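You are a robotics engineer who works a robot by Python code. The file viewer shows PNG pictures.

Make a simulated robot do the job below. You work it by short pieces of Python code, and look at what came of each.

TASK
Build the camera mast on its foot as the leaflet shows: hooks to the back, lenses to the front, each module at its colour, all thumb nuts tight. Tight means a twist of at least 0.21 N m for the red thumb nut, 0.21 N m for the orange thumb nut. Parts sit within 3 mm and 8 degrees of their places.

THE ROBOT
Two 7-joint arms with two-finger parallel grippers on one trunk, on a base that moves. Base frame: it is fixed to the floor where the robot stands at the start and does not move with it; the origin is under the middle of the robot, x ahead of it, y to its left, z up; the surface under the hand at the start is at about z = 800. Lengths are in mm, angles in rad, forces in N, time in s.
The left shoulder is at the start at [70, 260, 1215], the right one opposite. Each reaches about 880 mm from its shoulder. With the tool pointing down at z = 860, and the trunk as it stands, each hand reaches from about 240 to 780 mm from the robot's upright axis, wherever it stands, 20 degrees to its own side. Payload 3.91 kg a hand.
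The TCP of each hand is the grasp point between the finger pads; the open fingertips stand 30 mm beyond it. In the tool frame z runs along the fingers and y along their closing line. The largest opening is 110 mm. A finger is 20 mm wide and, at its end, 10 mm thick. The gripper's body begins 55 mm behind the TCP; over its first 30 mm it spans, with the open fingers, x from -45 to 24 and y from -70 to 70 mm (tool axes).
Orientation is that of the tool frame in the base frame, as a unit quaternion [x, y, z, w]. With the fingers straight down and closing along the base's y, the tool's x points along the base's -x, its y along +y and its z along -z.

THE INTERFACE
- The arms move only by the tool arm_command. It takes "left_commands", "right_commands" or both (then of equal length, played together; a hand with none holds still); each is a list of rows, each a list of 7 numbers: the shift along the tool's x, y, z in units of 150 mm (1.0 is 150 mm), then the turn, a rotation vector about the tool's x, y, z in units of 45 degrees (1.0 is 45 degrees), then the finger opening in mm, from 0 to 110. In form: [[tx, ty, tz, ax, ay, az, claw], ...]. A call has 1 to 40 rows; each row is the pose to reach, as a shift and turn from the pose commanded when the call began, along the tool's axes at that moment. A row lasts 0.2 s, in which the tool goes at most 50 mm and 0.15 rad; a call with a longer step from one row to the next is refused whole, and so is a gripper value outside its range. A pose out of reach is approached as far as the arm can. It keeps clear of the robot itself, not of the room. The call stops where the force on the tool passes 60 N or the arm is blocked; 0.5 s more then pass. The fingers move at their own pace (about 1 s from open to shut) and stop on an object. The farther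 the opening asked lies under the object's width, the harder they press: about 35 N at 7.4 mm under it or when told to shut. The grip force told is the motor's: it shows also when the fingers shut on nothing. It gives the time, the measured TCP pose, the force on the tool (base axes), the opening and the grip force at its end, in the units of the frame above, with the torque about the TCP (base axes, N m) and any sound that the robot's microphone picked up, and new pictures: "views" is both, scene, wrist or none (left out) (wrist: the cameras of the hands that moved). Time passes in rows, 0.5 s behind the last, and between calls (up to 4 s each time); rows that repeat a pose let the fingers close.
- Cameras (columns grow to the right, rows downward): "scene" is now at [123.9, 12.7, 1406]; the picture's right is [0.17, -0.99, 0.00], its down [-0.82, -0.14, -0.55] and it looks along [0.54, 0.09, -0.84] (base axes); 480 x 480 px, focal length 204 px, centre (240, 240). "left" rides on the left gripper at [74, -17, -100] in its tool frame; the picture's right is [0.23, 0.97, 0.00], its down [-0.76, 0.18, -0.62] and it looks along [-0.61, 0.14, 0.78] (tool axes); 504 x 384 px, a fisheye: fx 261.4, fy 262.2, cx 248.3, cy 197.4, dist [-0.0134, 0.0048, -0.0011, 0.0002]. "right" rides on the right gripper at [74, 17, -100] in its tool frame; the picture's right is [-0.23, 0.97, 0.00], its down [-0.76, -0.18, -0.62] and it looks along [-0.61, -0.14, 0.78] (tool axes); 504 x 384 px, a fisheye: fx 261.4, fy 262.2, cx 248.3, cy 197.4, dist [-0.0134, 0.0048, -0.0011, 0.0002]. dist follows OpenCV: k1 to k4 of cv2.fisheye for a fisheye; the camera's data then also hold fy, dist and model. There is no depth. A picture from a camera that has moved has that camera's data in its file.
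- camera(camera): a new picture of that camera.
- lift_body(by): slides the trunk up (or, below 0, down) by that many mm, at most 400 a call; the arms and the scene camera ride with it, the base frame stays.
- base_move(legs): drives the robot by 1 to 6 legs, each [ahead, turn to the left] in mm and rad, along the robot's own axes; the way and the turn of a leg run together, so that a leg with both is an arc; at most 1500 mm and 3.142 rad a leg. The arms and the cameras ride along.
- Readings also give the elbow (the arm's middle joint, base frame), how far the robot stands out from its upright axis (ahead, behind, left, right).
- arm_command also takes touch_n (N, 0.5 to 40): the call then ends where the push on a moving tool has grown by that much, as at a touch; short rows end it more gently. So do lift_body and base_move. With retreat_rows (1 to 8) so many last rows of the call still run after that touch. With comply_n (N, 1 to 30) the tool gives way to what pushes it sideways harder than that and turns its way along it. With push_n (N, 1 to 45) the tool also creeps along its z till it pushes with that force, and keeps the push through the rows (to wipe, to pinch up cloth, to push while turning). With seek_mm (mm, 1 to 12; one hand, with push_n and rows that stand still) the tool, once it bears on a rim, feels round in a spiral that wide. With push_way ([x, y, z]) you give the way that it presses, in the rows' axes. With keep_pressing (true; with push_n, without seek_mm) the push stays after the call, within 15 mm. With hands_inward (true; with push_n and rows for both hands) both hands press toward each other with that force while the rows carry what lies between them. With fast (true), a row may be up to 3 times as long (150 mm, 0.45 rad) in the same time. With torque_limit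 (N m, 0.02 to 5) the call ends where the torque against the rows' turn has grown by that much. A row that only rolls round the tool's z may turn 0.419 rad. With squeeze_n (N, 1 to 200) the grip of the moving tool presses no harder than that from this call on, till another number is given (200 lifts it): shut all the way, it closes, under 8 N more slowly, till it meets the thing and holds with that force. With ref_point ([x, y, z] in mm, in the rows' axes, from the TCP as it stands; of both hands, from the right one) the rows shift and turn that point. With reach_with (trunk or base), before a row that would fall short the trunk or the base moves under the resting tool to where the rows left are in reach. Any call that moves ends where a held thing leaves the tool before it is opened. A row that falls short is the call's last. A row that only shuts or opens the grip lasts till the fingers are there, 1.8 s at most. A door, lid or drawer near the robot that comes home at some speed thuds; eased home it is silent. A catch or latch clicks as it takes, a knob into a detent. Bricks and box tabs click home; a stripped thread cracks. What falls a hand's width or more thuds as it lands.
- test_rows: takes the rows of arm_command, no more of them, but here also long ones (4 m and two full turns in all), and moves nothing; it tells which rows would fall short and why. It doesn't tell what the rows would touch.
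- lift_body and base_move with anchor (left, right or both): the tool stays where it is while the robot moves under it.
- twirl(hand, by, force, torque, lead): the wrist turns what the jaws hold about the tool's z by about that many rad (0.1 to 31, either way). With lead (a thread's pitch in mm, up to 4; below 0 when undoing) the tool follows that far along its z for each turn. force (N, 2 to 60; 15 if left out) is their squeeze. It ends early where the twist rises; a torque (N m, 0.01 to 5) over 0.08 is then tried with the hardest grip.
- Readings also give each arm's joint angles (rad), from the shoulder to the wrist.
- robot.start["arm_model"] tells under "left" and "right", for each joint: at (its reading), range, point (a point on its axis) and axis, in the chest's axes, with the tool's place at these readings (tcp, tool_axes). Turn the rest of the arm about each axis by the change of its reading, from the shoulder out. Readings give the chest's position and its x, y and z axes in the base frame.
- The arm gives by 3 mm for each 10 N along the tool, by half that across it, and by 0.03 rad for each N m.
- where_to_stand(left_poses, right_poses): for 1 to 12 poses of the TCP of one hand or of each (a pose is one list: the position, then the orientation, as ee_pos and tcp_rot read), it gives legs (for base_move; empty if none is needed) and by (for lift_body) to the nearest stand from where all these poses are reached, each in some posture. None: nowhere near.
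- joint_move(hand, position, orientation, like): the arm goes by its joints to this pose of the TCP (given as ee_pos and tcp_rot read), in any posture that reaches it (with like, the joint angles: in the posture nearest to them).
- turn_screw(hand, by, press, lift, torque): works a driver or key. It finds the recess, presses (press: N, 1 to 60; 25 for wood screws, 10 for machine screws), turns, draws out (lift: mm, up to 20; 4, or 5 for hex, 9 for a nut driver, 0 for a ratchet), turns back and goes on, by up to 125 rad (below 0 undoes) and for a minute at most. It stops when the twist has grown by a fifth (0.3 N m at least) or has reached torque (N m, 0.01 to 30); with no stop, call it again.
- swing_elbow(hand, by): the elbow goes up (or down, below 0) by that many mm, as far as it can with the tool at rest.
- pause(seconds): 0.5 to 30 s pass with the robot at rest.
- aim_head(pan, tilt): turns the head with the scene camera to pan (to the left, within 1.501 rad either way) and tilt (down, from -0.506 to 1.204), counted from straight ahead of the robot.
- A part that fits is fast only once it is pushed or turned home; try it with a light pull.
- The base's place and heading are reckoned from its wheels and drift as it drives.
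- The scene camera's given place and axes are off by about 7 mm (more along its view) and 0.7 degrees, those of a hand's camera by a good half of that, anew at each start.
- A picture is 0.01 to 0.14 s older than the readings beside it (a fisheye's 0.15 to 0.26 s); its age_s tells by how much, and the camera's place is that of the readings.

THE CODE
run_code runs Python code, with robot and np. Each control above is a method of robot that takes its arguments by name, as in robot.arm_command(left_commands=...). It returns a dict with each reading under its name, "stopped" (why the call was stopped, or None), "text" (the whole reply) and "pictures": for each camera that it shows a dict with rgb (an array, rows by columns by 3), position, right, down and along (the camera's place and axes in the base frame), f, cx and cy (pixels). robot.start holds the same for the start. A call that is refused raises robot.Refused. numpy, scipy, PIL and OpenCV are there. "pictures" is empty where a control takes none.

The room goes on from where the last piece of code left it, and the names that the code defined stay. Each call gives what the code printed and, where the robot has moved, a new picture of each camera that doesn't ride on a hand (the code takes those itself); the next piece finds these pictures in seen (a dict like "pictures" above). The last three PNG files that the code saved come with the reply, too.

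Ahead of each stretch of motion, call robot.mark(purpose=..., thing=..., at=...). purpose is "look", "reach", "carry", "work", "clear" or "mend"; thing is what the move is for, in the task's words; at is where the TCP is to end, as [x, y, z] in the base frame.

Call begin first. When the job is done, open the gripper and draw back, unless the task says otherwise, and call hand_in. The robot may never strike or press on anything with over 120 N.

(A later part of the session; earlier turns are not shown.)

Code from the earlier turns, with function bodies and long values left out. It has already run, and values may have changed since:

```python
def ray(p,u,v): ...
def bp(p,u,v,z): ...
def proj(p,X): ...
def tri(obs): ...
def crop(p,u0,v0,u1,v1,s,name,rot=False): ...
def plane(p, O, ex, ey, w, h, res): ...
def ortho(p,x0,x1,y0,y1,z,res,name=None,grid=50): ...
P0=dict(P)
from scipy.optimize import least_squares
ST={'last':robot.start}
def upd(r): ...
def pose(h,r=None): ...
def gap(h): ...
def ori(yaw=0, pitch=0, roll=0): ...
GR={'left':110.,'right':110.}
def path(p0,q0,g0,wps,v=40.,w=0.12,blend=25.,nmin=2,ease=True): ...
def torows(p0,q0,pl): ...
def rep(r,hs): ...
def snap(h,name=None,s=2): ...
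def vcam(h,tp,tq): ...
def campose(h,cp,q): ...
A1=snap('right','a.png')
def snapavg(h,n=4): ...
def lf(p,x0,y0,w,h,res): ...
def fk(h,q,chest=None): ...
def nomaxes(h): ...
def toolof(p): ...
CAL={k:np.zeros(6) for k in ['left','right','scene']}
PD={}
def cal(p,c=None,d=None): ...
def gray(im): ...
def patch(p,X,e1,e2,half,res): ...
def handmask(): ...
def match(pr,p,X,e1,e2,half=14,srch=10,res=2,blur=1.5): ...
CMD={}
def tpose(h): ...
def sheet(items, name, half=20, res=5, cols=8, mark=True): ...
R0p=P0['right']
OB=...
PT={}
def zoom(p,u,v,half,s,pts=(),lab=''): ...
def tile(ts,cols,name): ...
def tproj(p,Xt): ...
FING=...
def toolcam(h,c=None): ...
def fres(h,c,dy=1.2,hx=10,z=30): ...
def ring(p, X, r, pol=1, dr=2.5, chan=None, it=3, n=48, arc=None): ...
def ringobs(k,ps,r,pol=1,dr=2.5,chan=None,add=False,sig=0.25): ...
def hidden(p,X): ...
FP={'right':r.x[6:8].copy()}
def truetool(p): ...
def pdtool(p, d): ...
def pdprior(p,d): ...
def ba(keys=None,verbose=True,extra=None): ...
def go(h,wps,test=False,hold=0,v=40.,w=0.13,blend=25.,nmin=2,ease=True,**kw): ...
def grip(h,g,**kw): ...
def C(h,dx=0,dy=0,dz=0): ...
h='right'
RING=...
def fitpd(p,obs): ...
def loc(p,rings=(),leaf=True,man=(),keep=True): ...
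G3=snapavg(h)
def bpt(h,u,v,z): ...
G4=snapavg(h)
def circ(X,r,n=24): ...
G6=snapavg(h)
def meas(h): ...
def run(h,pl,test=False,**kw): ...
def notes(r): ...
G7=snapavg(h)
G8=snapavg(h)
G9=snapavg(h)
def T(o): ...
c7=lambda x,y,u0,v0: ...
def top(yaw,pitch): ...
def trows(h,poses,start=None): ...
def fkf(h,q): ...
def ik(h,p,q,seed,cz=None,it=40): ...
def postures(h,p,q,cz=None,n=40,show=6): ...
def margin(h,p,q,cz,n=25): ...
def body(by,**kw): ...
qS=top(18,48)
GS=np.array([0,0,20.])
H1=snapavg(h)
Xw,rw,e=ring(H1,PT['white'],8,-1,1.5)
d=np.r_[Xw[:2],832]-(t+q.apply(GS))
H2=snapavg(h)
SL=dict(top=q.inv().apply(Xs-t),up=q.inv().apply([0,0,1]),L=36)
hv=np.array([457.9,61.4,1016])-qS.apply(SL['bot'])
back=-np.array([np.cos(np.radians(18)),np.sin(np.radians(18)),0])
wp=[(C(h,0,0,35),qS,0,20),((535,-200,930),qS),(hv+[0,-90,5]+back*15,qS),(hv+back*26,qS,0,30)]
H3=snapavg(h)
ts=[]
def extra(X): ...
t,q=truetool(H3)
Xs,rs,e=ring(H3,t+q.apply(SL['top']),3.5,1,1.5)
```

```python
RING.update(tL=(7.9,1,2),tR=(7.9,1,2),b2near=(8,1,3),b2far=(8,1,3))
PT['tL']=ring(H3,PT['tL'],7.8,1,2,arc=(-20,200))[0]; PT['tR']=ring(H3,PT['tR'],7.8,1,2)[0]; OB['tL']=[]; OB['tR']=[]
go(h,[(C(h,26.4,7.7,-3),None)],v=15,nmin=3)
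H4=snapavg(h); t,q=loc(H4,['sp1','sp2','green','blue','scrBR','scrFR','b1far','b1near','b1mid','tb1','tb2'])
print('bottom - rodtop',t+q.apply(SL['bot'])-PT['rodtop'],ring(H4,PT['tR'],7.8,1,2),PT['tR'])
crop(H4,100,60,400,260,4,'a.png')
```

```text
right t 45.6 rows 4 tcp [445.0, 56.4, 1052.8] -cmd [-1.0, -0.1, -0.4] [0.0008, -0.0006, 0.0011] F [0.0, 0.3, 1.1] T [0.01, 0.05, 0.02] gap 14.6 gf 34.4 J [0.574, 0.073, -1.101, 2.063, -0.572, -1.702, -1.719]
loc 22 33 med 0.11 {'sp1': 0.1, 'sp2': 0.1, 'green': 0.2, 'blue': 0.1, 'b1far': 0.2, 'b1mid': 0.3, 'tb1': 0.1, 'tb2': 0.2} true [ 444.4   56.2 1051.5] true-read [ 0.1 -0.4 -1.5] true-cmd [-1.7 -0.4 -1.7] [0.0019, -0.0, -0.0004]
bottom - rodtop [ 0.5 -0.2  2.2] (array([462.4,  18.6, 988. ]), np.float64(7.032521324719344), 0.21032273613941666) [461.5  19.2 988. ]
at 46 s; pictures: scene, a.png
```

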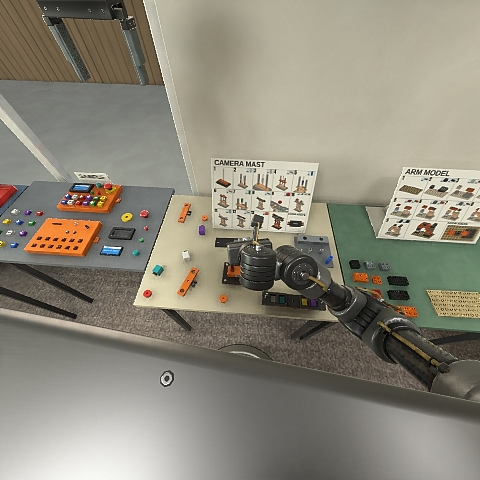

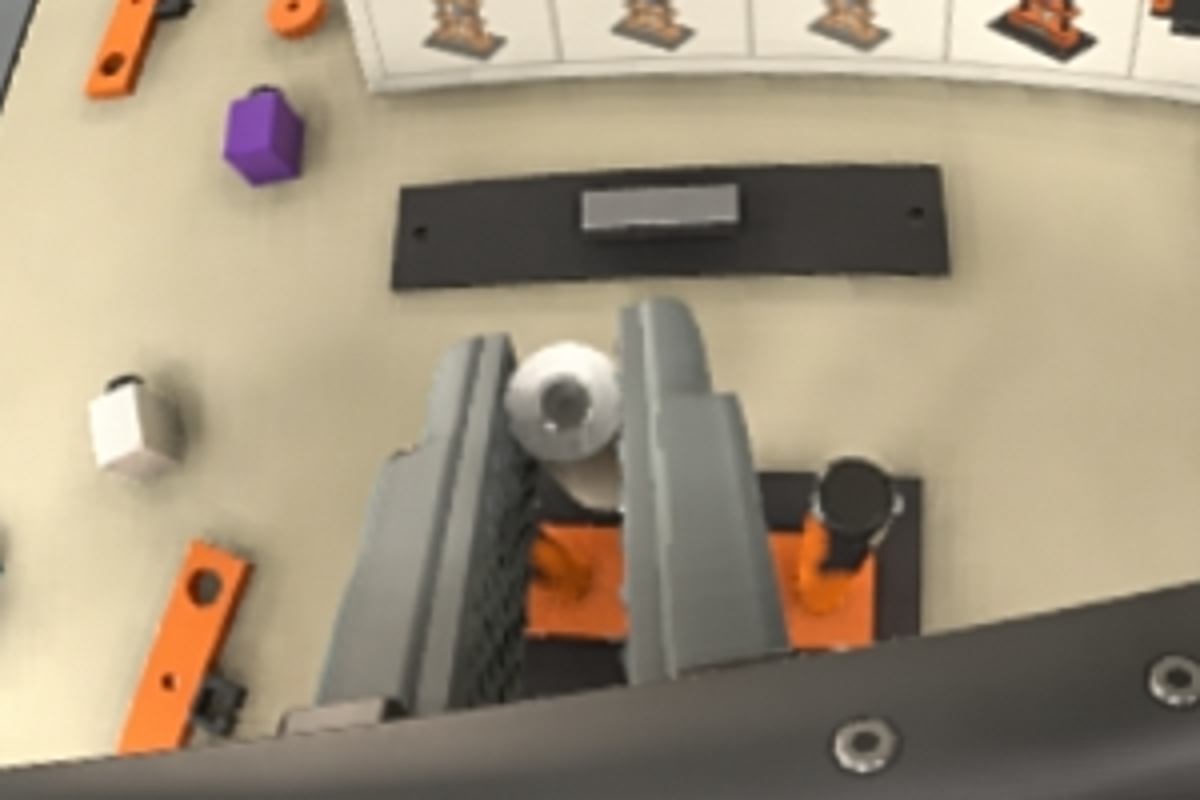

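```python
z0=CMD[h][0][2]
r=go(h,[(C(h,-0.4,0.2,-12),None,0,4),(C(h,-0.2,0.4,-170),None,0,12),(C(h,-0.2,0.4,-182),None,0,4)],blend=2,ease=False,touch_n=8)
print('sank',z0-CMD[h][0][2])
H5=snapavg(h); crop(H5,0,0,504,260,3,'a.png')
```

```text
right t 53.6 rows 20 tcp [445.6, 57.4, 871.5] -cmd [-0.3, 0.5, 0.4] [0.0003, 0.0004, 0.0006] F [0.0, -0.9, -0.4] T [-0.03, -0.02, 0.02] gap 14.6 gf 35.0 J [1.052, 0.003, -2.136, 1.634, -0.26, -1.297, -0.929]
sank 182.0000000000001
at 54 s; pictures: scene, a.png
```

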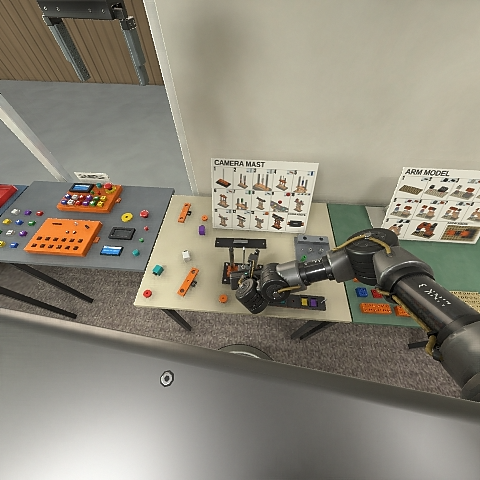

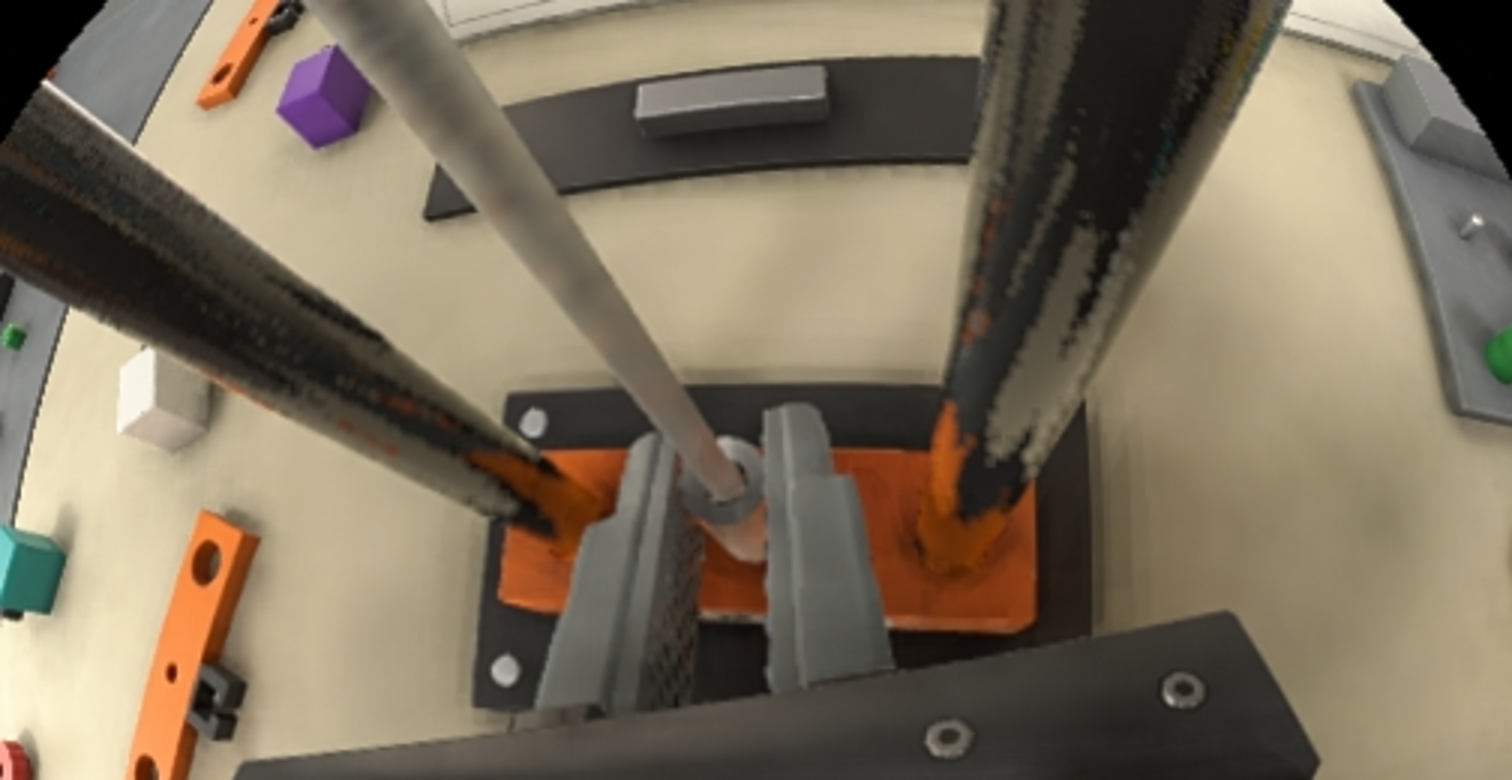

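```python
t,q=loc(H5,['scrBL','b1far','b1mid'],leaf=False,man=[('b2near',73.5,24.3),('scrBL',177.5,140.5),('b1far',68,187.5),('b1mid',56.7,224)],keep=False)
print('sleeve top',t+q.apply(SL['top']))
def bq(yaw,pit,roll): return ori(yaw,pit,roll)
mc=np.array([457.6,61.3,0]); hd=5.5; uL=np.array([-np.sin(np.radians(hd)),np.cos(np.radians(hd)),0]); uF=np.array([np.cos(np.radians(hd)),np.sin(np.radians(hd)),0])
def braceplan(c,ang,end,pit,roll,zs,off=50):
    u=np.array([np.cos(np.radians(ang)),np.sin(np.radians(ang)),0])
    y0=ang if end<0 else ang+180; y1=hd+90 if end<0 else hd+270
    qa=bq(y0,pit,roll); qb=bq(y1,pit,roll); g=np.array([0,0,27.])
    a=np.r_[c[:2],807]+end*off*u-qa.apply(g); b=mc+end*off*uL-qb.apply(g)
    return [(a+[0,0,60],qa),(a,qa),(a+[0,0,100],qa),((a+b)/2*[1,1,0]+[0,0,1050],bq((y0+y1)/2,pit,roll)),(b+[0,0,1025],qb),(b+[0,0,(1025+zs)/2],qb),(b+[0,0,zs],qb)]
for end,pit,roll in [(-1,27,180),(1,27,180),(1,42,0)]:
    pl=braceplan(PT['b1mid'],-13.1,end,pit,roll,875); print(end,pit,roll)
    for i in (1,4,6): print('   ',margin('left',*pl[i],None))
    for mid in ([(C('left',-50,0,-200),ori(-90,10))],[(C('left',-50,0,-200),ori(90,10))],[]):
        if (end,roll)==(1,180) and mid: continue
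        if (end,roll)!=(1,180) and not mid: continue
        print('  ',trows('left',mid+pl))
print(ST['last']['left_joint angles'])
```

```text
loc 23 7 med 0.11 {'b2near': 0.2, 'scrBL': 0.1, 'b1far': 0.0, 'b1mid': 0.0} true [445.   57.4 871.2] true-read [-0.1  0.3 -0.6] true-cmd [-0.9  0.5  0. ] [0.0017, -0.0011, -0.001]
sleeve top [458.4  61.9 867.1]
-1 27 180
    (np.float64(0.44), array([  18.,  494., 1071.]), [-0.27, 0.7, -0.47, 2.08, -0.38, -1.01, -2.19])
    (-1, None, None)
    (-1, None, None)
   left hand would fall short: row 2, 3, 4, 5, 6, 7, 8 (row 2: joint 7 at its end (1 is at the shoulder); short by 212.0 mm and 2.478 rad; the last pose is in reach with the trunk moved by -200.0 mm; with reach_with the robot looks for a place from which the rows are in reach)
   left hand would fall short: row 1, 2, 3, 4, 5, 6, 7, 8 (row 1: joint 5, 7 at its end (1 is at the shoulder); short by 132.0 mm and 0.995 rad; the last pose is in reach with the trunk moved by -200.0 mm; with reach_with the robot looks for a place from which the rows are in reach)
1 27 180
    (np.float64(0.15), array([ 429.,  311., 1252.]), [1.33, 0.19, -2.41, 1.13, -0.99, 0.46, 2.35])
    (np.float64(0.43), array([ 381.,  469., 1306.]), [1.39, 0.66, -1.6, 2.06, -1.04, -0.14, -1.73])
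    (np.float64(0.53), array([ 342.,  452., 1182.]), [0.97, 0.61, -1.48, 1.75, -0.93, -0.29, -2.16])
   left hand would fall short: row 4, 5, 6, 7 (row 4: joint 5, 7 at its end (1 is at the shoulder); short by 44.0 mm and 0.314 rad; another posture of the arm reaches the last pose; with reach_with the robot looks for a place from which the rows are in reach)
1 42 0
    (np.float64(0.08), array([ 375.,  281., 1140.]), [0.85, 0.05, 0.1, 0.11, -1.17, -1.84, -2.2])
    (np.float64(0.45), array([ 356.,  508., 1336.]), [1.51, 0.79, -1.98, 2.06, -0.48, -0.03, 1.23])
    (np.float64(0.8), array([ 313.,  487., 1181.]), [0.92, 0.72, -1.56, 1.72, -0.6, -0.05, 0.8])
   left hand would fall short: row 2, 3, 4, 5 (row 2: joint 5, 7 at its end (1 is at the shoulder); short by 229.0 mm and 2.88 rad; another posture of the arm reaches the last pose; with reach_with the robot looks for a place from which the rows are in reach)
   left hand would fall short: row 1, 2, 3, 4, 5 (row 1: joint 5, 7 at its end (1 is at the shoulder); short by 132.0 mm and 0.995 rad; another posture of the arm reaches the last pose; with reach_with the robot looks for a place from which the rows are in reach)
[2.555, 0.349, -2.485, 1.319, -1.459, 0.969, 2.154]
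at 54 s; pictures: scene
```

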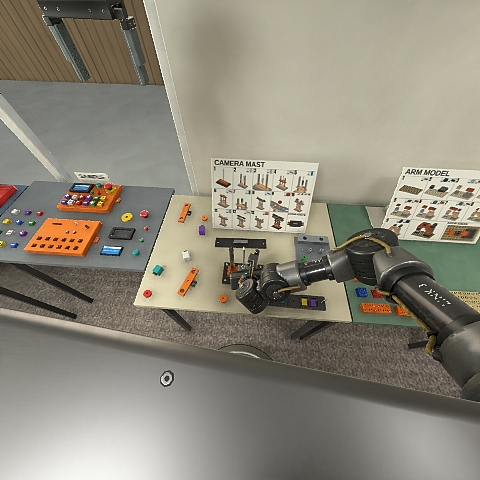

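```python
for cz in (1130,1210,1290):
  for end,pit,roll in [(-1,20,180)]:
    pl=braceplan(PT['b1mid'],-13.1,end,pit,roll,873,54); print(cz,end,pit,roll)
    for i in (1,4,6): print('   ',i,margin('left',*pl[i],cz))
    pl=braceplan(PT['b2mid'],1.5,end,pit,roll,930,54); print('    far',margin('left',*pl[1],cz))
pl=braceplan(PT['b1mid'],-13.1,1,20,180,873,54)
postures('left',*pl[1],1210,n=60)
postures('left',*pl[4],1210,n=60)
```

```text
1130 -1 20 180
    1 (-1, None, None)
    4 (np.float64(0.0), array([ 286.,   92., 1393.]), [2.52, -0.4, -2.38, 1.55, -0.81, 1.04, 1.85])
    6 (np.float64(0.0), array([ 369.,   91., 1292.]), [2.13, -0.4, -2.33, 1.56, -0.96, 0.67, 1.9])
    far (np.float64(0.48), array([ 370.,  491., 1152.]), [1.68, 0.73, -1.99, 1.36, -0.98, -0.07, -0.89])
1210 -1 20 180
    1 (np.float64(0.0), array([ 21., 211., 837.]), [-0.21, -0.15, 0.19, 2.51, 0.14, -1.96, 2.55])
    4 (np.float64(0.08), array([ 368.,  116., 1396.]), [2.18, -0.32, -2.12, 1.51, -1.26, 0.71, 1.73])
    6 (np.float64(0.06), array([ 414.,  111., 1266.]), [1.78, -0.34, -2.15, 1.4, -1.32, 0.38, 1.75])
    far (np.float64(0.5), array([ 369.,  487., 1156.]), [1.41, 0.72, -1.75, 1.23, -0.96, -0.2, -1.06])
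1290 -1 20 180
    1 (np.float64(0.21), array([-20., 254., 921.]), [-0.32, -0.01, -0.03, 2.3, 0.61, -1.66, 2.33])
    4 (np.float64(0.08), array([ 399.,  114., 1411.]), [1.97, -0.32, -2.13, 1.49, -1.29, 0.53, 1.77])
    6 (np.float64(0.0), array([ 410.,   91., 1291.]), [1.64, -0.4, -2.32, 1.29, -1.18, 0.34, 1.75])
    far (np.float64(0.59), array([ 365.,  466., 1169.]), [1.18, 0.65, -1.57, 1.04, -0.87, -0.26, -1.26])
   elbow [ 433.  356. 1264.] [1.79, 0.31, -2.51, 1.72, -0.84, 0.4, 2.66] 0.06
   elbow [ 431.  372. 1248.] [1.74, 0.36, -2.39, 1.71, -0.97, 0.37, 2.61] 0.17
   elbow [ 427.  388. 1226.] [1.67, 0.41, -2.25, 1.69, -1.12, 0.32, 2.56] 0.32
   elbow [ 416.  412. 1171.] [1.49, 0.49, -1.9, 1.63, -1.42, 0.18, 2.47] 0.04
   elbow [ 415.  412. 1170.] [1.48, 0.49, -1.89, 1.63, -1.43, 0.18, 2.47] 0.04
   elbow [ 414.  414. 1163.] [1.46, 0.5, -1.85, 1.62, -1.47, 0.16, 2.46] 0.0
   elbow [ 427.  388. 1226.] [1.67, 0.41, -2.25, 1.69, -1.12, 0.32, 2.56] 0.32
   elbow [ 335.  358. 1463.] [2.4, 0.31, -2.56, 2.16, -0.27, 0.28, -1.32] 0.0
   elbow [ 349.  396. 1428.] [2.29, 0.43, -2.34, 2.16, -0.52, 0.27, -1.35] 0.23
   elbow [ 377.  441. 1340.] [-1.15, 2.57, 1.3, 2.15, -0.99, 0.23, -1.4] 0.0
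   elbow [ 378.  441. 1339.] [-1.15, 2.57, 1.31, 2.15, -1.0, 0.23, -1.4] 0.0
   elbow [ 378.  441. 1339.] [-1.15, 2.57, 1.31, 2.15, -1.0, 0.23, -1.4] 0.0
   elbow [ 403.  439. 1238.] [1.63, 0.57, -1.28, 2.13, -1.46, 0.17, -1.44] 0.0
   elbow [ 372.  436. 1358.] [2.06, 0.56, -1.95, 2.15, -0.9, 0.24, -1.39] 0.36
at 54 s; pictures: none, as the robot has not moved
```

```python
PIT=22; OFF=53; GB=np.array([0,0,27.])
angB=np.degrees(np.arctan2(*(PT['b1far']-PT['b1near'])[[1,0]])); print(angB)
uB=np.array([np.cos(np.radians(angB)),np.sin(np.radians(angB)),0])
qa=top(angB+180,PIT); qb=top(hd-90,PIT)
print('lowest corner rel G',qa.apply(np.array([-10,0,30])-GB))
a=np.r_[PT['b1mid'][:2],809]+OFF*uB-qa.apply(GB); b=mc+OFF*uL-qb.apply(GB)
ys=np.linspace(angB+180,hd-90,7)
mids=[(np.array([430,250,0])*(1-s)+np.array([455,140,0])*s+[0,0,900+150*min(1,s*1.6)],top(y,PIT)) for s,y in zip(np.linspace(0,1,7),ys)]
print(trows('left',[(a+[0,0,60],qa),(a,qa)]+mids+[(b+[0,0,1025],qb),(b+[0,0,950],qb),(b+[0,0,873],qb)]))
gpB=np.array([566.1,-269.4,844])-qS.apply(GS)
wr=[(C(h)+back*45+[0,0,15],qS,28,25),(np.array([420,-60,950.]),qS,30),(gpB+[-15,-4,75],qS,34),(gpB+[0,0,36],qS,34,25)]
go(h,wr,test=True)
```

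```text
-13.111642045614783
lowest corner rel G [ 7.9 -1.8 -6.5]
left hand would fall short: row 7, 8, 9, 10, 11, 12 (row 7: joint 5, 7 at its end (1 is at the shoulder); short by 20.0 mm and 3.124 rad; another posture of the arm reaches the last pose; with reach_with the robot looks for a place from which the rows are in reach)
15 every row is in reach
at 54 s; pictures: scene
```

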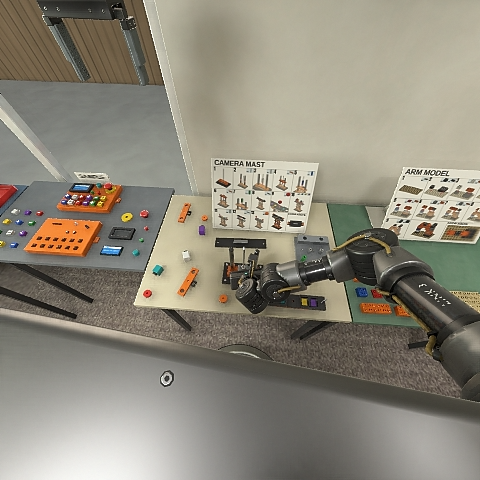

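```python
def torows(p0,q0,pl):
    rows=[]; prev=np.zeros(3)
    for p,q,g in pl:
        v=(q0.inv()*q).as_rotvec(); n=np.linalg.norm(v)
        if n>1e-6:
            v=min([v/n*(n+2*np.pi*k) for k in(-1,0,1)],key=lambda x:np.linalg.norm(x-prev))
        prev=v; rows.append([*map(float,q0.inv().apply(p-p0)/150),*map(float,v/(np.pi/4)),float(np.clip(g,0,110))])
    return rows
ys=np.linspace(angB+180,hd-90,13); ss=np.linspace(0,1,13)
mids=[(np.array([440,260,0])*(1-s**2)+np.array([455,150,0])*s**2+[0,0,900+150*min(1,s*1.6)],top(y,PIT)) for s,y in zip(ss,ys)]
print(trows('left',[(a+[0,0,60],qa),(a,qa)]+mids+[(b+[0,0,1025],qb),(b+[0,0,950],qb),(b+[0,0,873],qb)]))
x=np.array(ST['last']['left_joint angles'])
for p_,q_ in [(a+[0,0,200],qa),(a,qa)]+mids+[(b+[0,0,1025],qb),(b+[0,0,950],qb),(b+[0,0,873],qb)]:
    x2,pts=ik('left',p_,q_,x)
    if x2 is None: print('none'); continue
    x=x2; print(np.round(x,2).tolist(),np.round(pts[3]))
```

```text
every row is in reach
[1.78, 0.4, -2.27, 1.73, -1.14, 0.43, 2.58] [ 424.  386. 1420.]
[1.36, 0.25, -2.38, 1.26, -0.94, 0.33, 2.41] [ 428.  333. 1264.]
[1.5, 0.35, -2.34, 1.51, -1.01, 0.28, 2.49] [ 431.  369. 1318.]
[1.57, 0.27, -2.41, 1.6, -1.03, 0.23, 2.26] [ 440.  342. 1343.]
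[1.64, 0.2, -2.46, 1.71, -1.03, 0.15, 2.05] [ 445.  318. 1369.]
[1.71, 0.15, -2.5, 1.84, -1.03, 0.03, 1.84] [ 446.  298. 1394.]
[1.78, 0.11, -2.53, 1.97, -1.01, -0.11, 1.62] [ 445.  283. 1418.]
[1.84, 0.09, -2.54, 2.09, -0.99, -0.25, 1.37] [ 441.  276. 1441.]
[1.9, 0.1, -2.55, 2.2, -0.94, -0.4, 1.07] [ 436.  282. 1462.]
[1.95, 0.17, -2.54, 2.28, -0.88, -0.51, 0.68] [ 429.  307. 1479.]
[1.96, 0.29, -2.51, 2.32, -0.78, -0.57, 0.2] [ 420.  350. 1482.]
[1.93, 0.42, -2.46, 2.3, -0.66, -0.55, -0.35] [ 408.  398. 1468.]
[1.91, 0.51, -2.43, 2.25, -0.56, -0.42, -0.85] [ 398.  428. 1456.]
[1.9, 0.53, -2.4, 2.18, -0.5, -0.24, -1.26] [ 396.  434. 1451.]
[1.89, 0.49, -2.39, 2.08, -0.47, -0.04, -1.61] [ 403.  421. 1451.]
[1.88, 0.43, -2.36, 2.08, -0.48, -0.06, -1.55] [ 413.  398. 1450.]
[1.7, 0.4, -2.4, 1.96, -0.41, -0.14, -1.66] [ 426.  389. 1388.]
[1.52, 0.37, -2.43, 1.8, -0.33, -0.16, -1.77] [ 429.  376. 1323.]
at 54 s; pictures: scene
```

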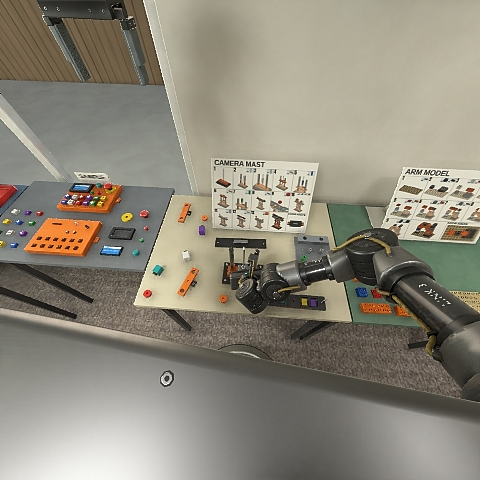

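```python
def go2(wl,wr,test=False,v=40.,w=0.13,blend=20.,**kw):
    pls={k:path(*CMD[k],GR[k],x,v,w,blend) for k,x in(('left',wl),('right',wr))}
    n=max(len(x) for x in pls.values())
    for k,x in(('left',wl),('right',wr)): pls[k]=path(*CMD[k],GR[k],x,v,w,blend,nmin=n)
    rows={k+'_commands':torows(*CMD[k],pls[k]) for k in pls}
    if test: print(n,robot.test_rows(**rows)['text']); return
    r=upd(robot.arm_command(**rows,**kw))
    for k in pls:
        p1,q1=meas(k); GR[k]=pls[k][-1][2]; CMD[k]=(p1,q1) if r['stopped'] else (pls[k][-1][0].copy(),pls[k][-1][1])
        print(k,'t',r['t'],'rows',n,'tcp',np.round(p1,1).tolist(),'-cmd',np.round(p1-CMD[k][0],1).tolist(),np.round((q1*CMD[k][1].inv()).as_rotvec(),4).tolist(),'F',r[k+'_contact_force'],'gap',r[k+'_finger_gap'],'J',r[k+'_joint angles'])
    notes(r); return r
robot.mark(purpose='clear',thing='white sleeve',at=(C(h)+back*45+[0,0,15]).tolist())
grip('right',27)
wl=[((470,275,1010),top(angB+180,14),76)]
go2(wl,wr,test=True)
robot.mark(purpose='reach',thing='brace',at=a.tolist())
go2(wl,wr)
L1=snapavg('left'); H6=snapavg('right')
crop(L1,0,0,504,260,3,'a.png'); crop(H6,0,0,504,260,3,'b.png')
```

```text
right t 54.4 rows 1 tcp [445.8, 57.2, 871.1] -cmd [-0.1, 0.3, -0.1] [0.0001, 0.0007, 0.0016] F [-0.4, -0.2, -0.6] T [0.0, 0.02, -0.01] gap 26.7 gf 0.0 J [1.052, 0.003, -2.138, 1.632, -0.26, -1.295, -0.929]
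15 every row is in reach
left t 60.5 rows 15 tcp [469.1, 273.0, 1009.4] -cmd [-0.9, -2.0, -0.6] [0.001, 0.0005, 0.0022] F [-0.6, -0.5, -0.1] gap 79.9 J [1.696, 0.513, -2.171, 1.731, -1.166, 0.225, 2.519]
right t 60.5 rows 15 tcp [552.0, -273.8, 892.5] -cmd [0.1, 0.2, -0.9] [0.0032, -0.0001, -0.0035] F [1.1, 0.1, -0.2] gap 34.9 J [0.857, 0.878, -1.684, 1.744, 0.073, -0.634, -1.763]
at 61 s; pictures: scene, a.png, b.png
```

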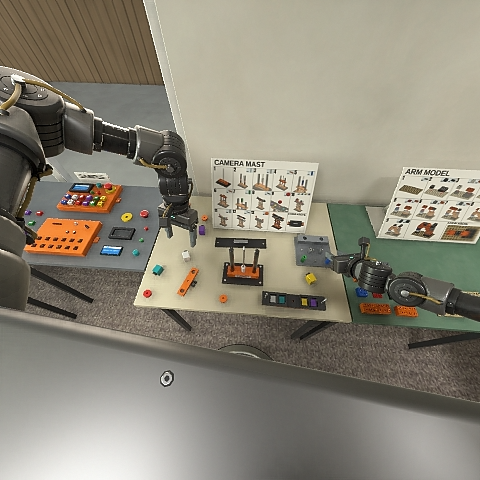

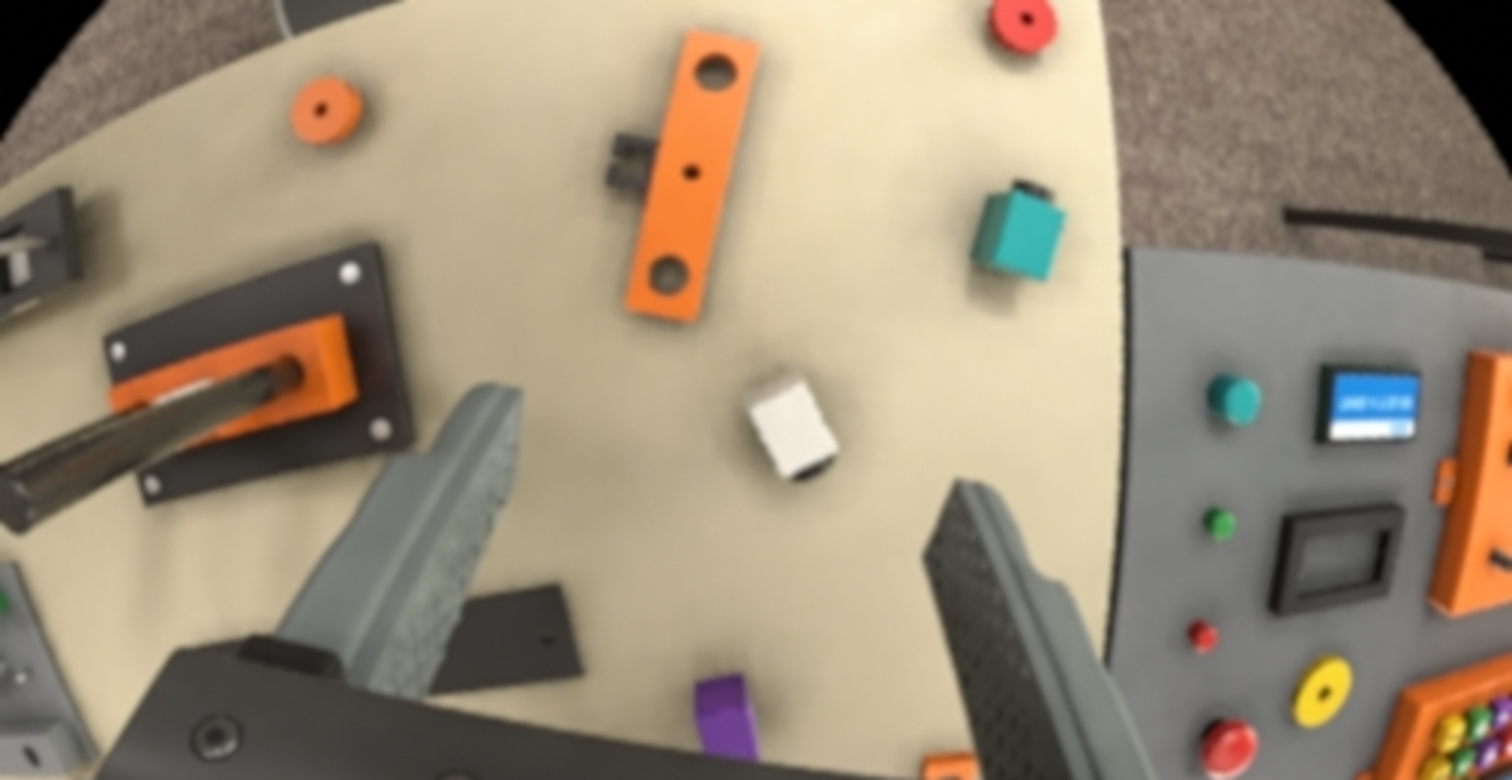

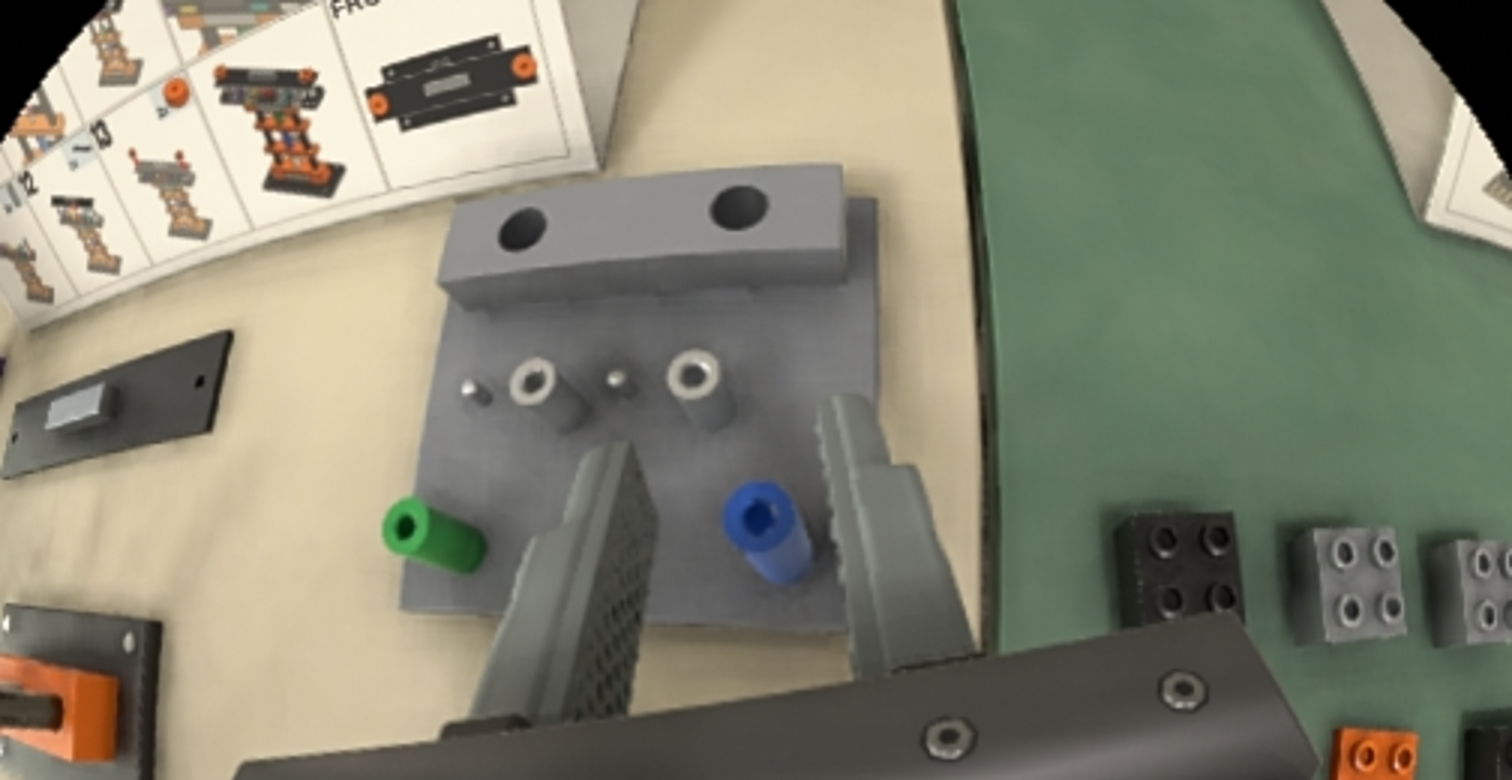

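```python
h='left'
go(h,[(a+[0,0,48],qa,46)],v=35)
L2=snapavg(h); crop(L2,0,0,504,260,3,'a.png')
ts=[]
for s in (-1,1):
    for p in (P0['left'],L1,L2):
        g=p['gap']/2+1; pts=tproj(p,[[x,s*g,30] for x in (-9.7,9.7)]); c=pts.mean(0)
        ts.append(zoom(p,round(c[0]),round(c[1]),30,7,pts,str(p['gap'])))
tile(ts,3,'b.png')
```

```text
left t 62.2 rows 6 tcp [450.4, 252.2, 881.7] -cmd [-0.8, 0.2, -0.3] [0.0014, -0.0002, 0.0011] F [-0.8, -0.3, 0.0] T [0.0, -0.01, 0.02] gap 46.0 gf 0.0 J [1.391, 0.347, -2.189, 1.379, -1.134, 0.237, 2.388]
at 62 s; pictures: scene, a.png, b.png
```

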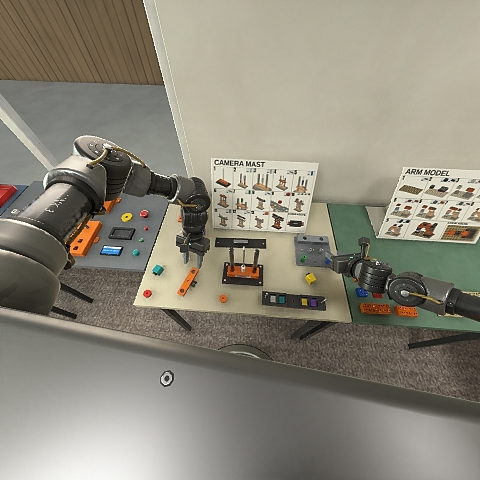

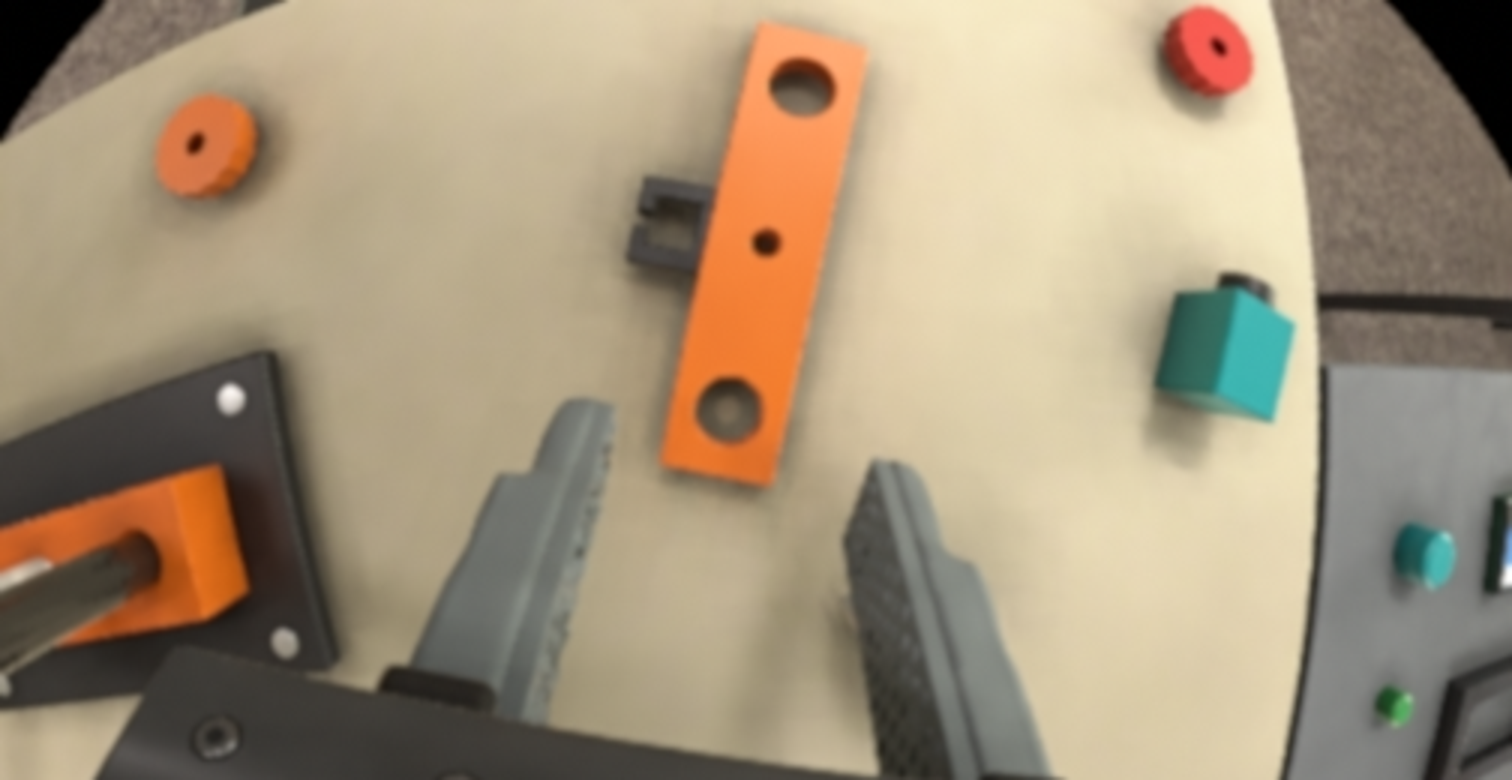

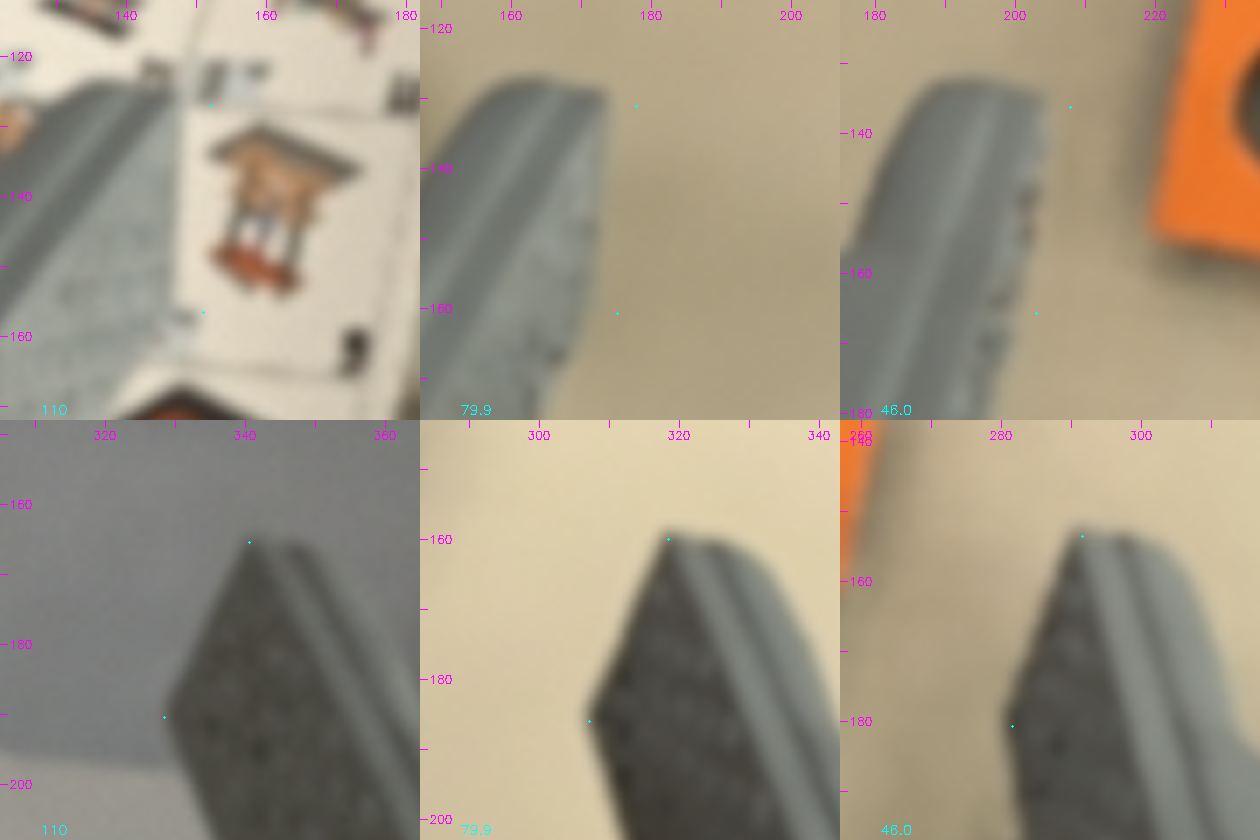

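```python
FING['left']=[(110,-1,1,147.7,125.1),(79.9,-1,1,174.0,129.0),(79.9,-1,-1,171.6,159),(46,-1,1,204.9,134.3),(110,1,1,340.7,164.4),(110,1,-1,328.3,189.7),(79.9,1,1,318.0,158.6),(79.9,1,-1,306.6,185.0),(46,1,1,290.6,152.0),(46,1,-1,280.3,179.6)]
r=least_squares(lambda x:np.concatenate([fres('left',x,*FP['right'])/0.5,x[:3]/3,x[3:6]/0.005]),np.zeros(6),x_scale=[1,1,1,.003,.003,.003]); CAL['left']=r.x; print(np.round(r.x,4).tolist(),np.round(r.fun[:20]*.5,1).tolist())
PT['scrFL']=PT['scrFR']+PT['scrBL']-PT['scrBR']; OB['scrFL']=[]
RING.update(red=(2.8,1,2),or1=(2.8,1,2),or2=(2.8,1,2))
loc(L1,['b1far','b1near','b1mid','scrBL','scrFL','scrFR','scrBR'],leaf=False,man=[('b1far',222.5,91),('b1near',238,23.5),('scrFL',116,90.3),('scrBL',126.3,142.5)])
loc(L2,['b1far','b1near','b1mid','scrBL','scrFL'],leaf=False,man=[('b1far',242.5,136.3),('b1near',267,28.7),('scrFL',76.5,132.5),('scrBL',94.3,214)])
ringobs('red',[L1,L2,R0p,G4,G8,H3],2.8,dr=2.3); ringobs('or1',[L1,L2,R0p,G8],2.8,dr=2.3); ringobs('scrFL',[G8,G9,G6],4,-1,add=True)
loc(P0['left'],['b2near','b2far','scrBL','scrBR'],leaf=True)
loc(H6,['sp1','sp2','green','blue','tb1','tb2'])
ba(extra=extra,verbose=['rodtop','b1far','b1near','b1mid','red','or1','scrFL'])
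t,q=truetool(L2); print(t-CMD[h][0],np.round((q*CMD[h][1].inv()).as_rotvec(),4).tolist())
ortho(cal(L2),320,520,200,340,809.3,5,'a.png',20)
```

```text
[1.8408, -0.0297, 4.3182, -0.0022, 0.0008, 0.0006] [0.4, -0.2, 0.2, -0.1, -0.1, 0.4, -0.2, -0.1, 0.0, -0.2, -0.1, 0.1, 0.1, -0.2, -0.1, 0.2, -0.2, -0.2, -0.0, 0.2]
loc 24 11 med 0.2 {'b1far': 0.2, 'b1near': 0.2, 'scrFL': 0.2, 'scrBL': 0.2, 'b1mid': 0.1, 'scrFR': 0.1, 'scrBR': 0.1} true [ 469.2  273.3 1009.2] true-read [ 1.1 -0.8 -1.8] true-cmd [ 18.   21.3 127.1] [-0.0303, -0.1377, 0.0007]
loc 26 9 med 0.21 {'b1far': 0.2, 'b1near': 0.1, 'scrFL': 0.2, 'scrBL': 0.2, 'b1mid': 0.1} true [450.4 251.9 881.5] true-read [ 0.4 -0.2 -1.7] true-cmd [-0.7 -0.1 -0.5] [0.0036, 0.0019, 0.0012]
   red 24 [315.2 399.9 813.9] 2.33 0.04
   red 26 [314.8 400.5 813.9] 2.54 0.11
   red 1 [315.7 400.1 813.9] 2.86 0.11
   red 13 [315.7 399.5 813.9] 2.44 0.1
   red 17 [315.1 400.4 813.9] 2.61 0.17
   red 21 [315.5 400.3 813.9] 2.61 0.06
   or1 24 [344.3 113.8 808.3] 2.46 0.05
   or1 26 [343.8 113.7 808.3] 2.38 0.14
   or1 1 [347.3 119.1 808.3] 2.95 0.05
   or1 17 [341.8 119.1 808.3] 2.9 0.08
   scrFL 17 [416.9 125.5 810.7] 3.9 0.16
   scrFL 18 [417.  125.5 810.7] 3.75 0.09
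   scrFL 15 [417.3 125.9 810.7] 3.67 0.08
loc 0 27 med 0.28 {'b2near': 0.3, 'b2far': 0.2, 'scrBL': 0.1, 'scrBR': 0.1} true [ 540.   330.8 1280.6] true-read [-0.3 -0.4 -1.1] true-cmd [ 88.9  78.8 398.6] [-0.0456, -0.38, 0.2264]
loc 25 21 med 0.15 {'sp1': 0.8, 'sp2': 0.2, 'green': 0.2, 'blue': 0.2, 'tb1': 0.2, 'tb2': 0.3} true [ 551.1 -273.6  892.6] true-read [0.3 0.9 0.7] true-cmd [-0.8  0.4 -0.8] [0.0053, 0.0022, -0.003]
right [3.2, 2.82, -4.54] [-0.0067, -0.0029, -0.0051] sd [0.24, 0.21, 0.31] [0.0011, 0.0014, 0.0014]
left [1.92, 0.01, 4.73] [-0.0016, 0.0004, 0.0006] sd [0.39, 0.39, 0.36] [0.0025, 0.0024, 0.0019]
scene [-3.38, -0.44, -0.67] [0.0035, -0.0001, -0.0039] sd [2.85, 2.93, 1.6] [0.0041, 0.0039, 0.0025]
 pic 0 left 28 med 0.24 [0.41, -0.09, 0.35] [0.0005, 0.0029, 0.0011]
 pic 1 right 16 med 0.14 [0.0, -0.21, -0.17] [-0.001, -0.0012, 0.0016]
 pic 3 right 47 med 0.14 [1.23, 0.5, -0.43] [0.0007, 0.0039, 0.0019]
 pic 4 right 37 med 0.18 [0.99, -0.16, -0.34] [0.0014, 0.0034, 0.0034]
 pic 6 scene 17 med 0.27 [-0.03, -0.0, -0.01] [0.0, -0.0, -0.0]
 pic 7 right 29 med 0.11 [0.15, 1.53, 0.69] [-0.0072, -0.0002, -0.0066]
 pic 8 right 42 med 0.13 [-1.21, -0.33, -0.02] [-0.0008, -0.0013, -0.0255]
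 pic 10 right 26 med 0.11 [0.54, 0.22, -0.18] [-0.0001, -0.0002, 0.0039]
 pic 11 right 29 med 0.11 [0.21, -0.15, -0.09] [-0.0008, -0.0002, 0.0031]
 pic 12 right 19 med 0.11 [-0.87, -0.12, 0.1] [0.0014, 0.0004, 0.0034]
 pic 13 right 12 med 0.17 [0.49, -0.12, -4.0] [0.0033, -0.0003, 0.0027]
 pic 15 right 10 med 0.11 [-1.2, 0.13, 1.35] [0.0, -0.0042, 0.0021]
 pic 16 right 30 med 0.14 [-0.01, 0.93, -1.15] [0.0013, -0.0006, 0.0036]
 pic 17 right 12 med 0.11 [-0.29, -0.52, -1.14] [0.002, 0.0012, 0.0018]
 pic 18 right 8 med 0.12 [0.09, 0.29, -0.72] [0.0008, -0.0008, 0.0018]
 pic 19 right 15 med 0.12 [-0.44, 0.26, 0.0] [0.0004, 0.0006, 0.0013]
 pic 20 right 5 med 0.13 [-0.4, 0.4, 1.16] [-0.0009, -0.0016, 0.0004]
 pic 21 right 36 med 0.1 [-0.04, 0.7, 2.23] [-0.0011, 0.001, 0.0005]
 pic 22 right 33 med 0.09 [-0.99, 0.27, 0.72] [0.0001, -0.0005, 0.0015]
 pic 24 left 9 med 0.07 [-1.02, 0.04, 0.45] [-0.0012, -0.0037, -0.0]
 pic 25 right 21 med 0.12 [0.77, -0.69, -0.09] [0.0012, -0.0012, 0.0008]
 pic 26 left 7 med 0.1 [-0.3, 0.56, 0.64] [0.0009, 0.0004, 0.0016]
rodtop [ 457.4   60.9 1009.5] sd [0.4 0.3 0.5] [(13, 0.1), (15, 0.1), (17, 0.1), (21, 0.1)]
b1far [430.3 257.4 809.3] sd [0.4 0.4 0.6] [(6, 0.4), (8, 0.6), (13, 0.2), (12, 0.1), (1, 0.1), (15, 0.0), (17, 0.1), (18, 0.1), (21, 0.1), (22, 0.1), (24, 0.1), (26, 0.1)]
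b1mid [389.3 267.  809.3] sd [0.4 0.5 0.6] [(1, 0.3), (6, 0.3), (13, 0.2), (12, 0.1), (15, 0.1), (17, 0.1), (18, 0.1), (21, 0.0), (22, 0.3), (24, 0.0), (26, 0.1)]
b1near [348.3 276.5 809.3] sd [0.5 0.5 0.6] [(6, 0.4), (13, 0.2), (12, 0.1), (1, 0.1), (15, 0.1), (17, 0.2), (18, 0.1), (21, 0.1), (24, 0.1), (26, 0.0)]
red [315.  400.6 814.6] sd [0.7 0.9 1. ] [(24, 0.1), (26, 0.1), (1, 0.1), (13, 0.2), (17, 0.1), (21, 0.1)]
or1 [345.3 117.3 814.1] sd [0.4 0.4 0.7] [(24, 0.2), (26, 0.2), (1, 0.1), (17, 0.1)]
scrFL [416.9 125.8 811.1] sd [0.4 0.4 0.6] [(24, 0.0), (26, 0.1), (17, 0.1), (18, 0.1), (15, 0.3)]
[-0.9  0.7  0.5] [0.0005, 0.0026, 0.0011]
at 62 s; pictures: a.png
```

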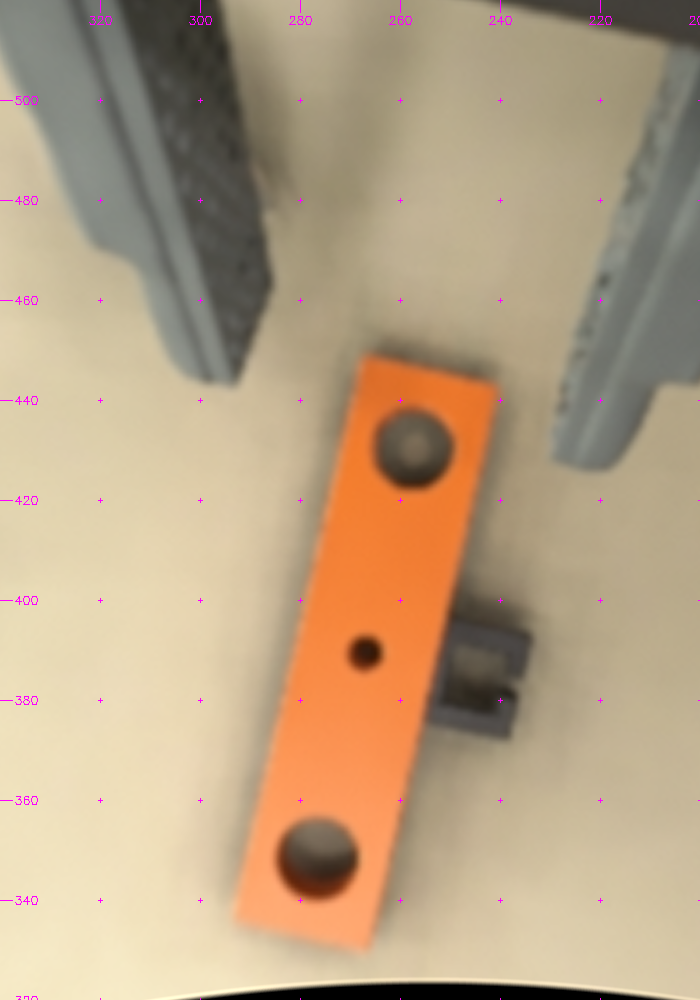

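```python
PIT=26; OFF=48
angB=np.degrees(np.arctan2(*(PT['b1far']-PT['b1near'])[[1,0]])); uB=np.array([np.cos(np.radians(angB)),np.sin(np.radians(angB)),0])
qa=top(angB+180,PIT); qb=top(hd-90,PIT)
bias=t-CMD[h][0]
a=np.r_[PT['b1mid'][:2],809.7]+OFF*uB-qa.apply(GB)-bias; b=mc+OFF*uL-qb.apply(GB)
ys=np.linspace(angB+180,hd-90,13)
mids=[(np.array([440,260,0])*(1-s**2)+np.array([455,150,0])*s**2+[0,0,900+150*min(1,s*1.6)],top(y,PIT)) for s,y in zip(ss,ys)]
print(trows('left',[(a,qa)]+mids+[(b+[0,0,1025],qb),(b+[0,0,950],qb),(b+[0,0,873],qb)]))
robot.mark(purpose='reach',thing='brace',at=a.tolist())
go(h,[(a+[0,0,14],qa,42),(a,qa,40,10)],v=20,blend=5)
L3=snapavg(h); t,q=loc(L3,['b1far','b1near','b1mid','scrFL','or1','red'],leaf=False)
print('corner',t+q.apply([-10,0,30]),'holes in tool',q.inv().apply(PT['b1far']-t),q.inv().apply(PT['b1near']-t))
crop(L3,0,0,504,260,3,'a.png')
```

```text
every row is in reach
left t 63.7 rows 6 tcp [446.9, 252.8, 833.2] -cmd [-1.6, 0.1, -0.3] [0.0014, 0.0003, 0.0034] F [0.8, -0.7, -0.1] T [-0.02, -0.01, -0.02] gap 40.9 gf 0.1 J [1.279, 0.25, -2.239, 1.134, -1.127, 0.33, 2.278]
loc 27 6 med 0.18 {'b1far': 0.2, 'b1near': 0.2, 'b1mid': 0.0, 'scrFL': 0.1, 'or1': 0.2, 'red': 0.0} true [445.9 252.8 834.3] true-read [-0.6 -0.1 -0. ] true-cmd [-2.5 -0.   0.8] [0.0032, -0.0001, 0.0019]
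corner [441.9 253.8 802.9] holes in tool [ 3.7  1.  29.6] [79.3  1.1 66.5]
at 64 s; pictures: scene, a.png
```

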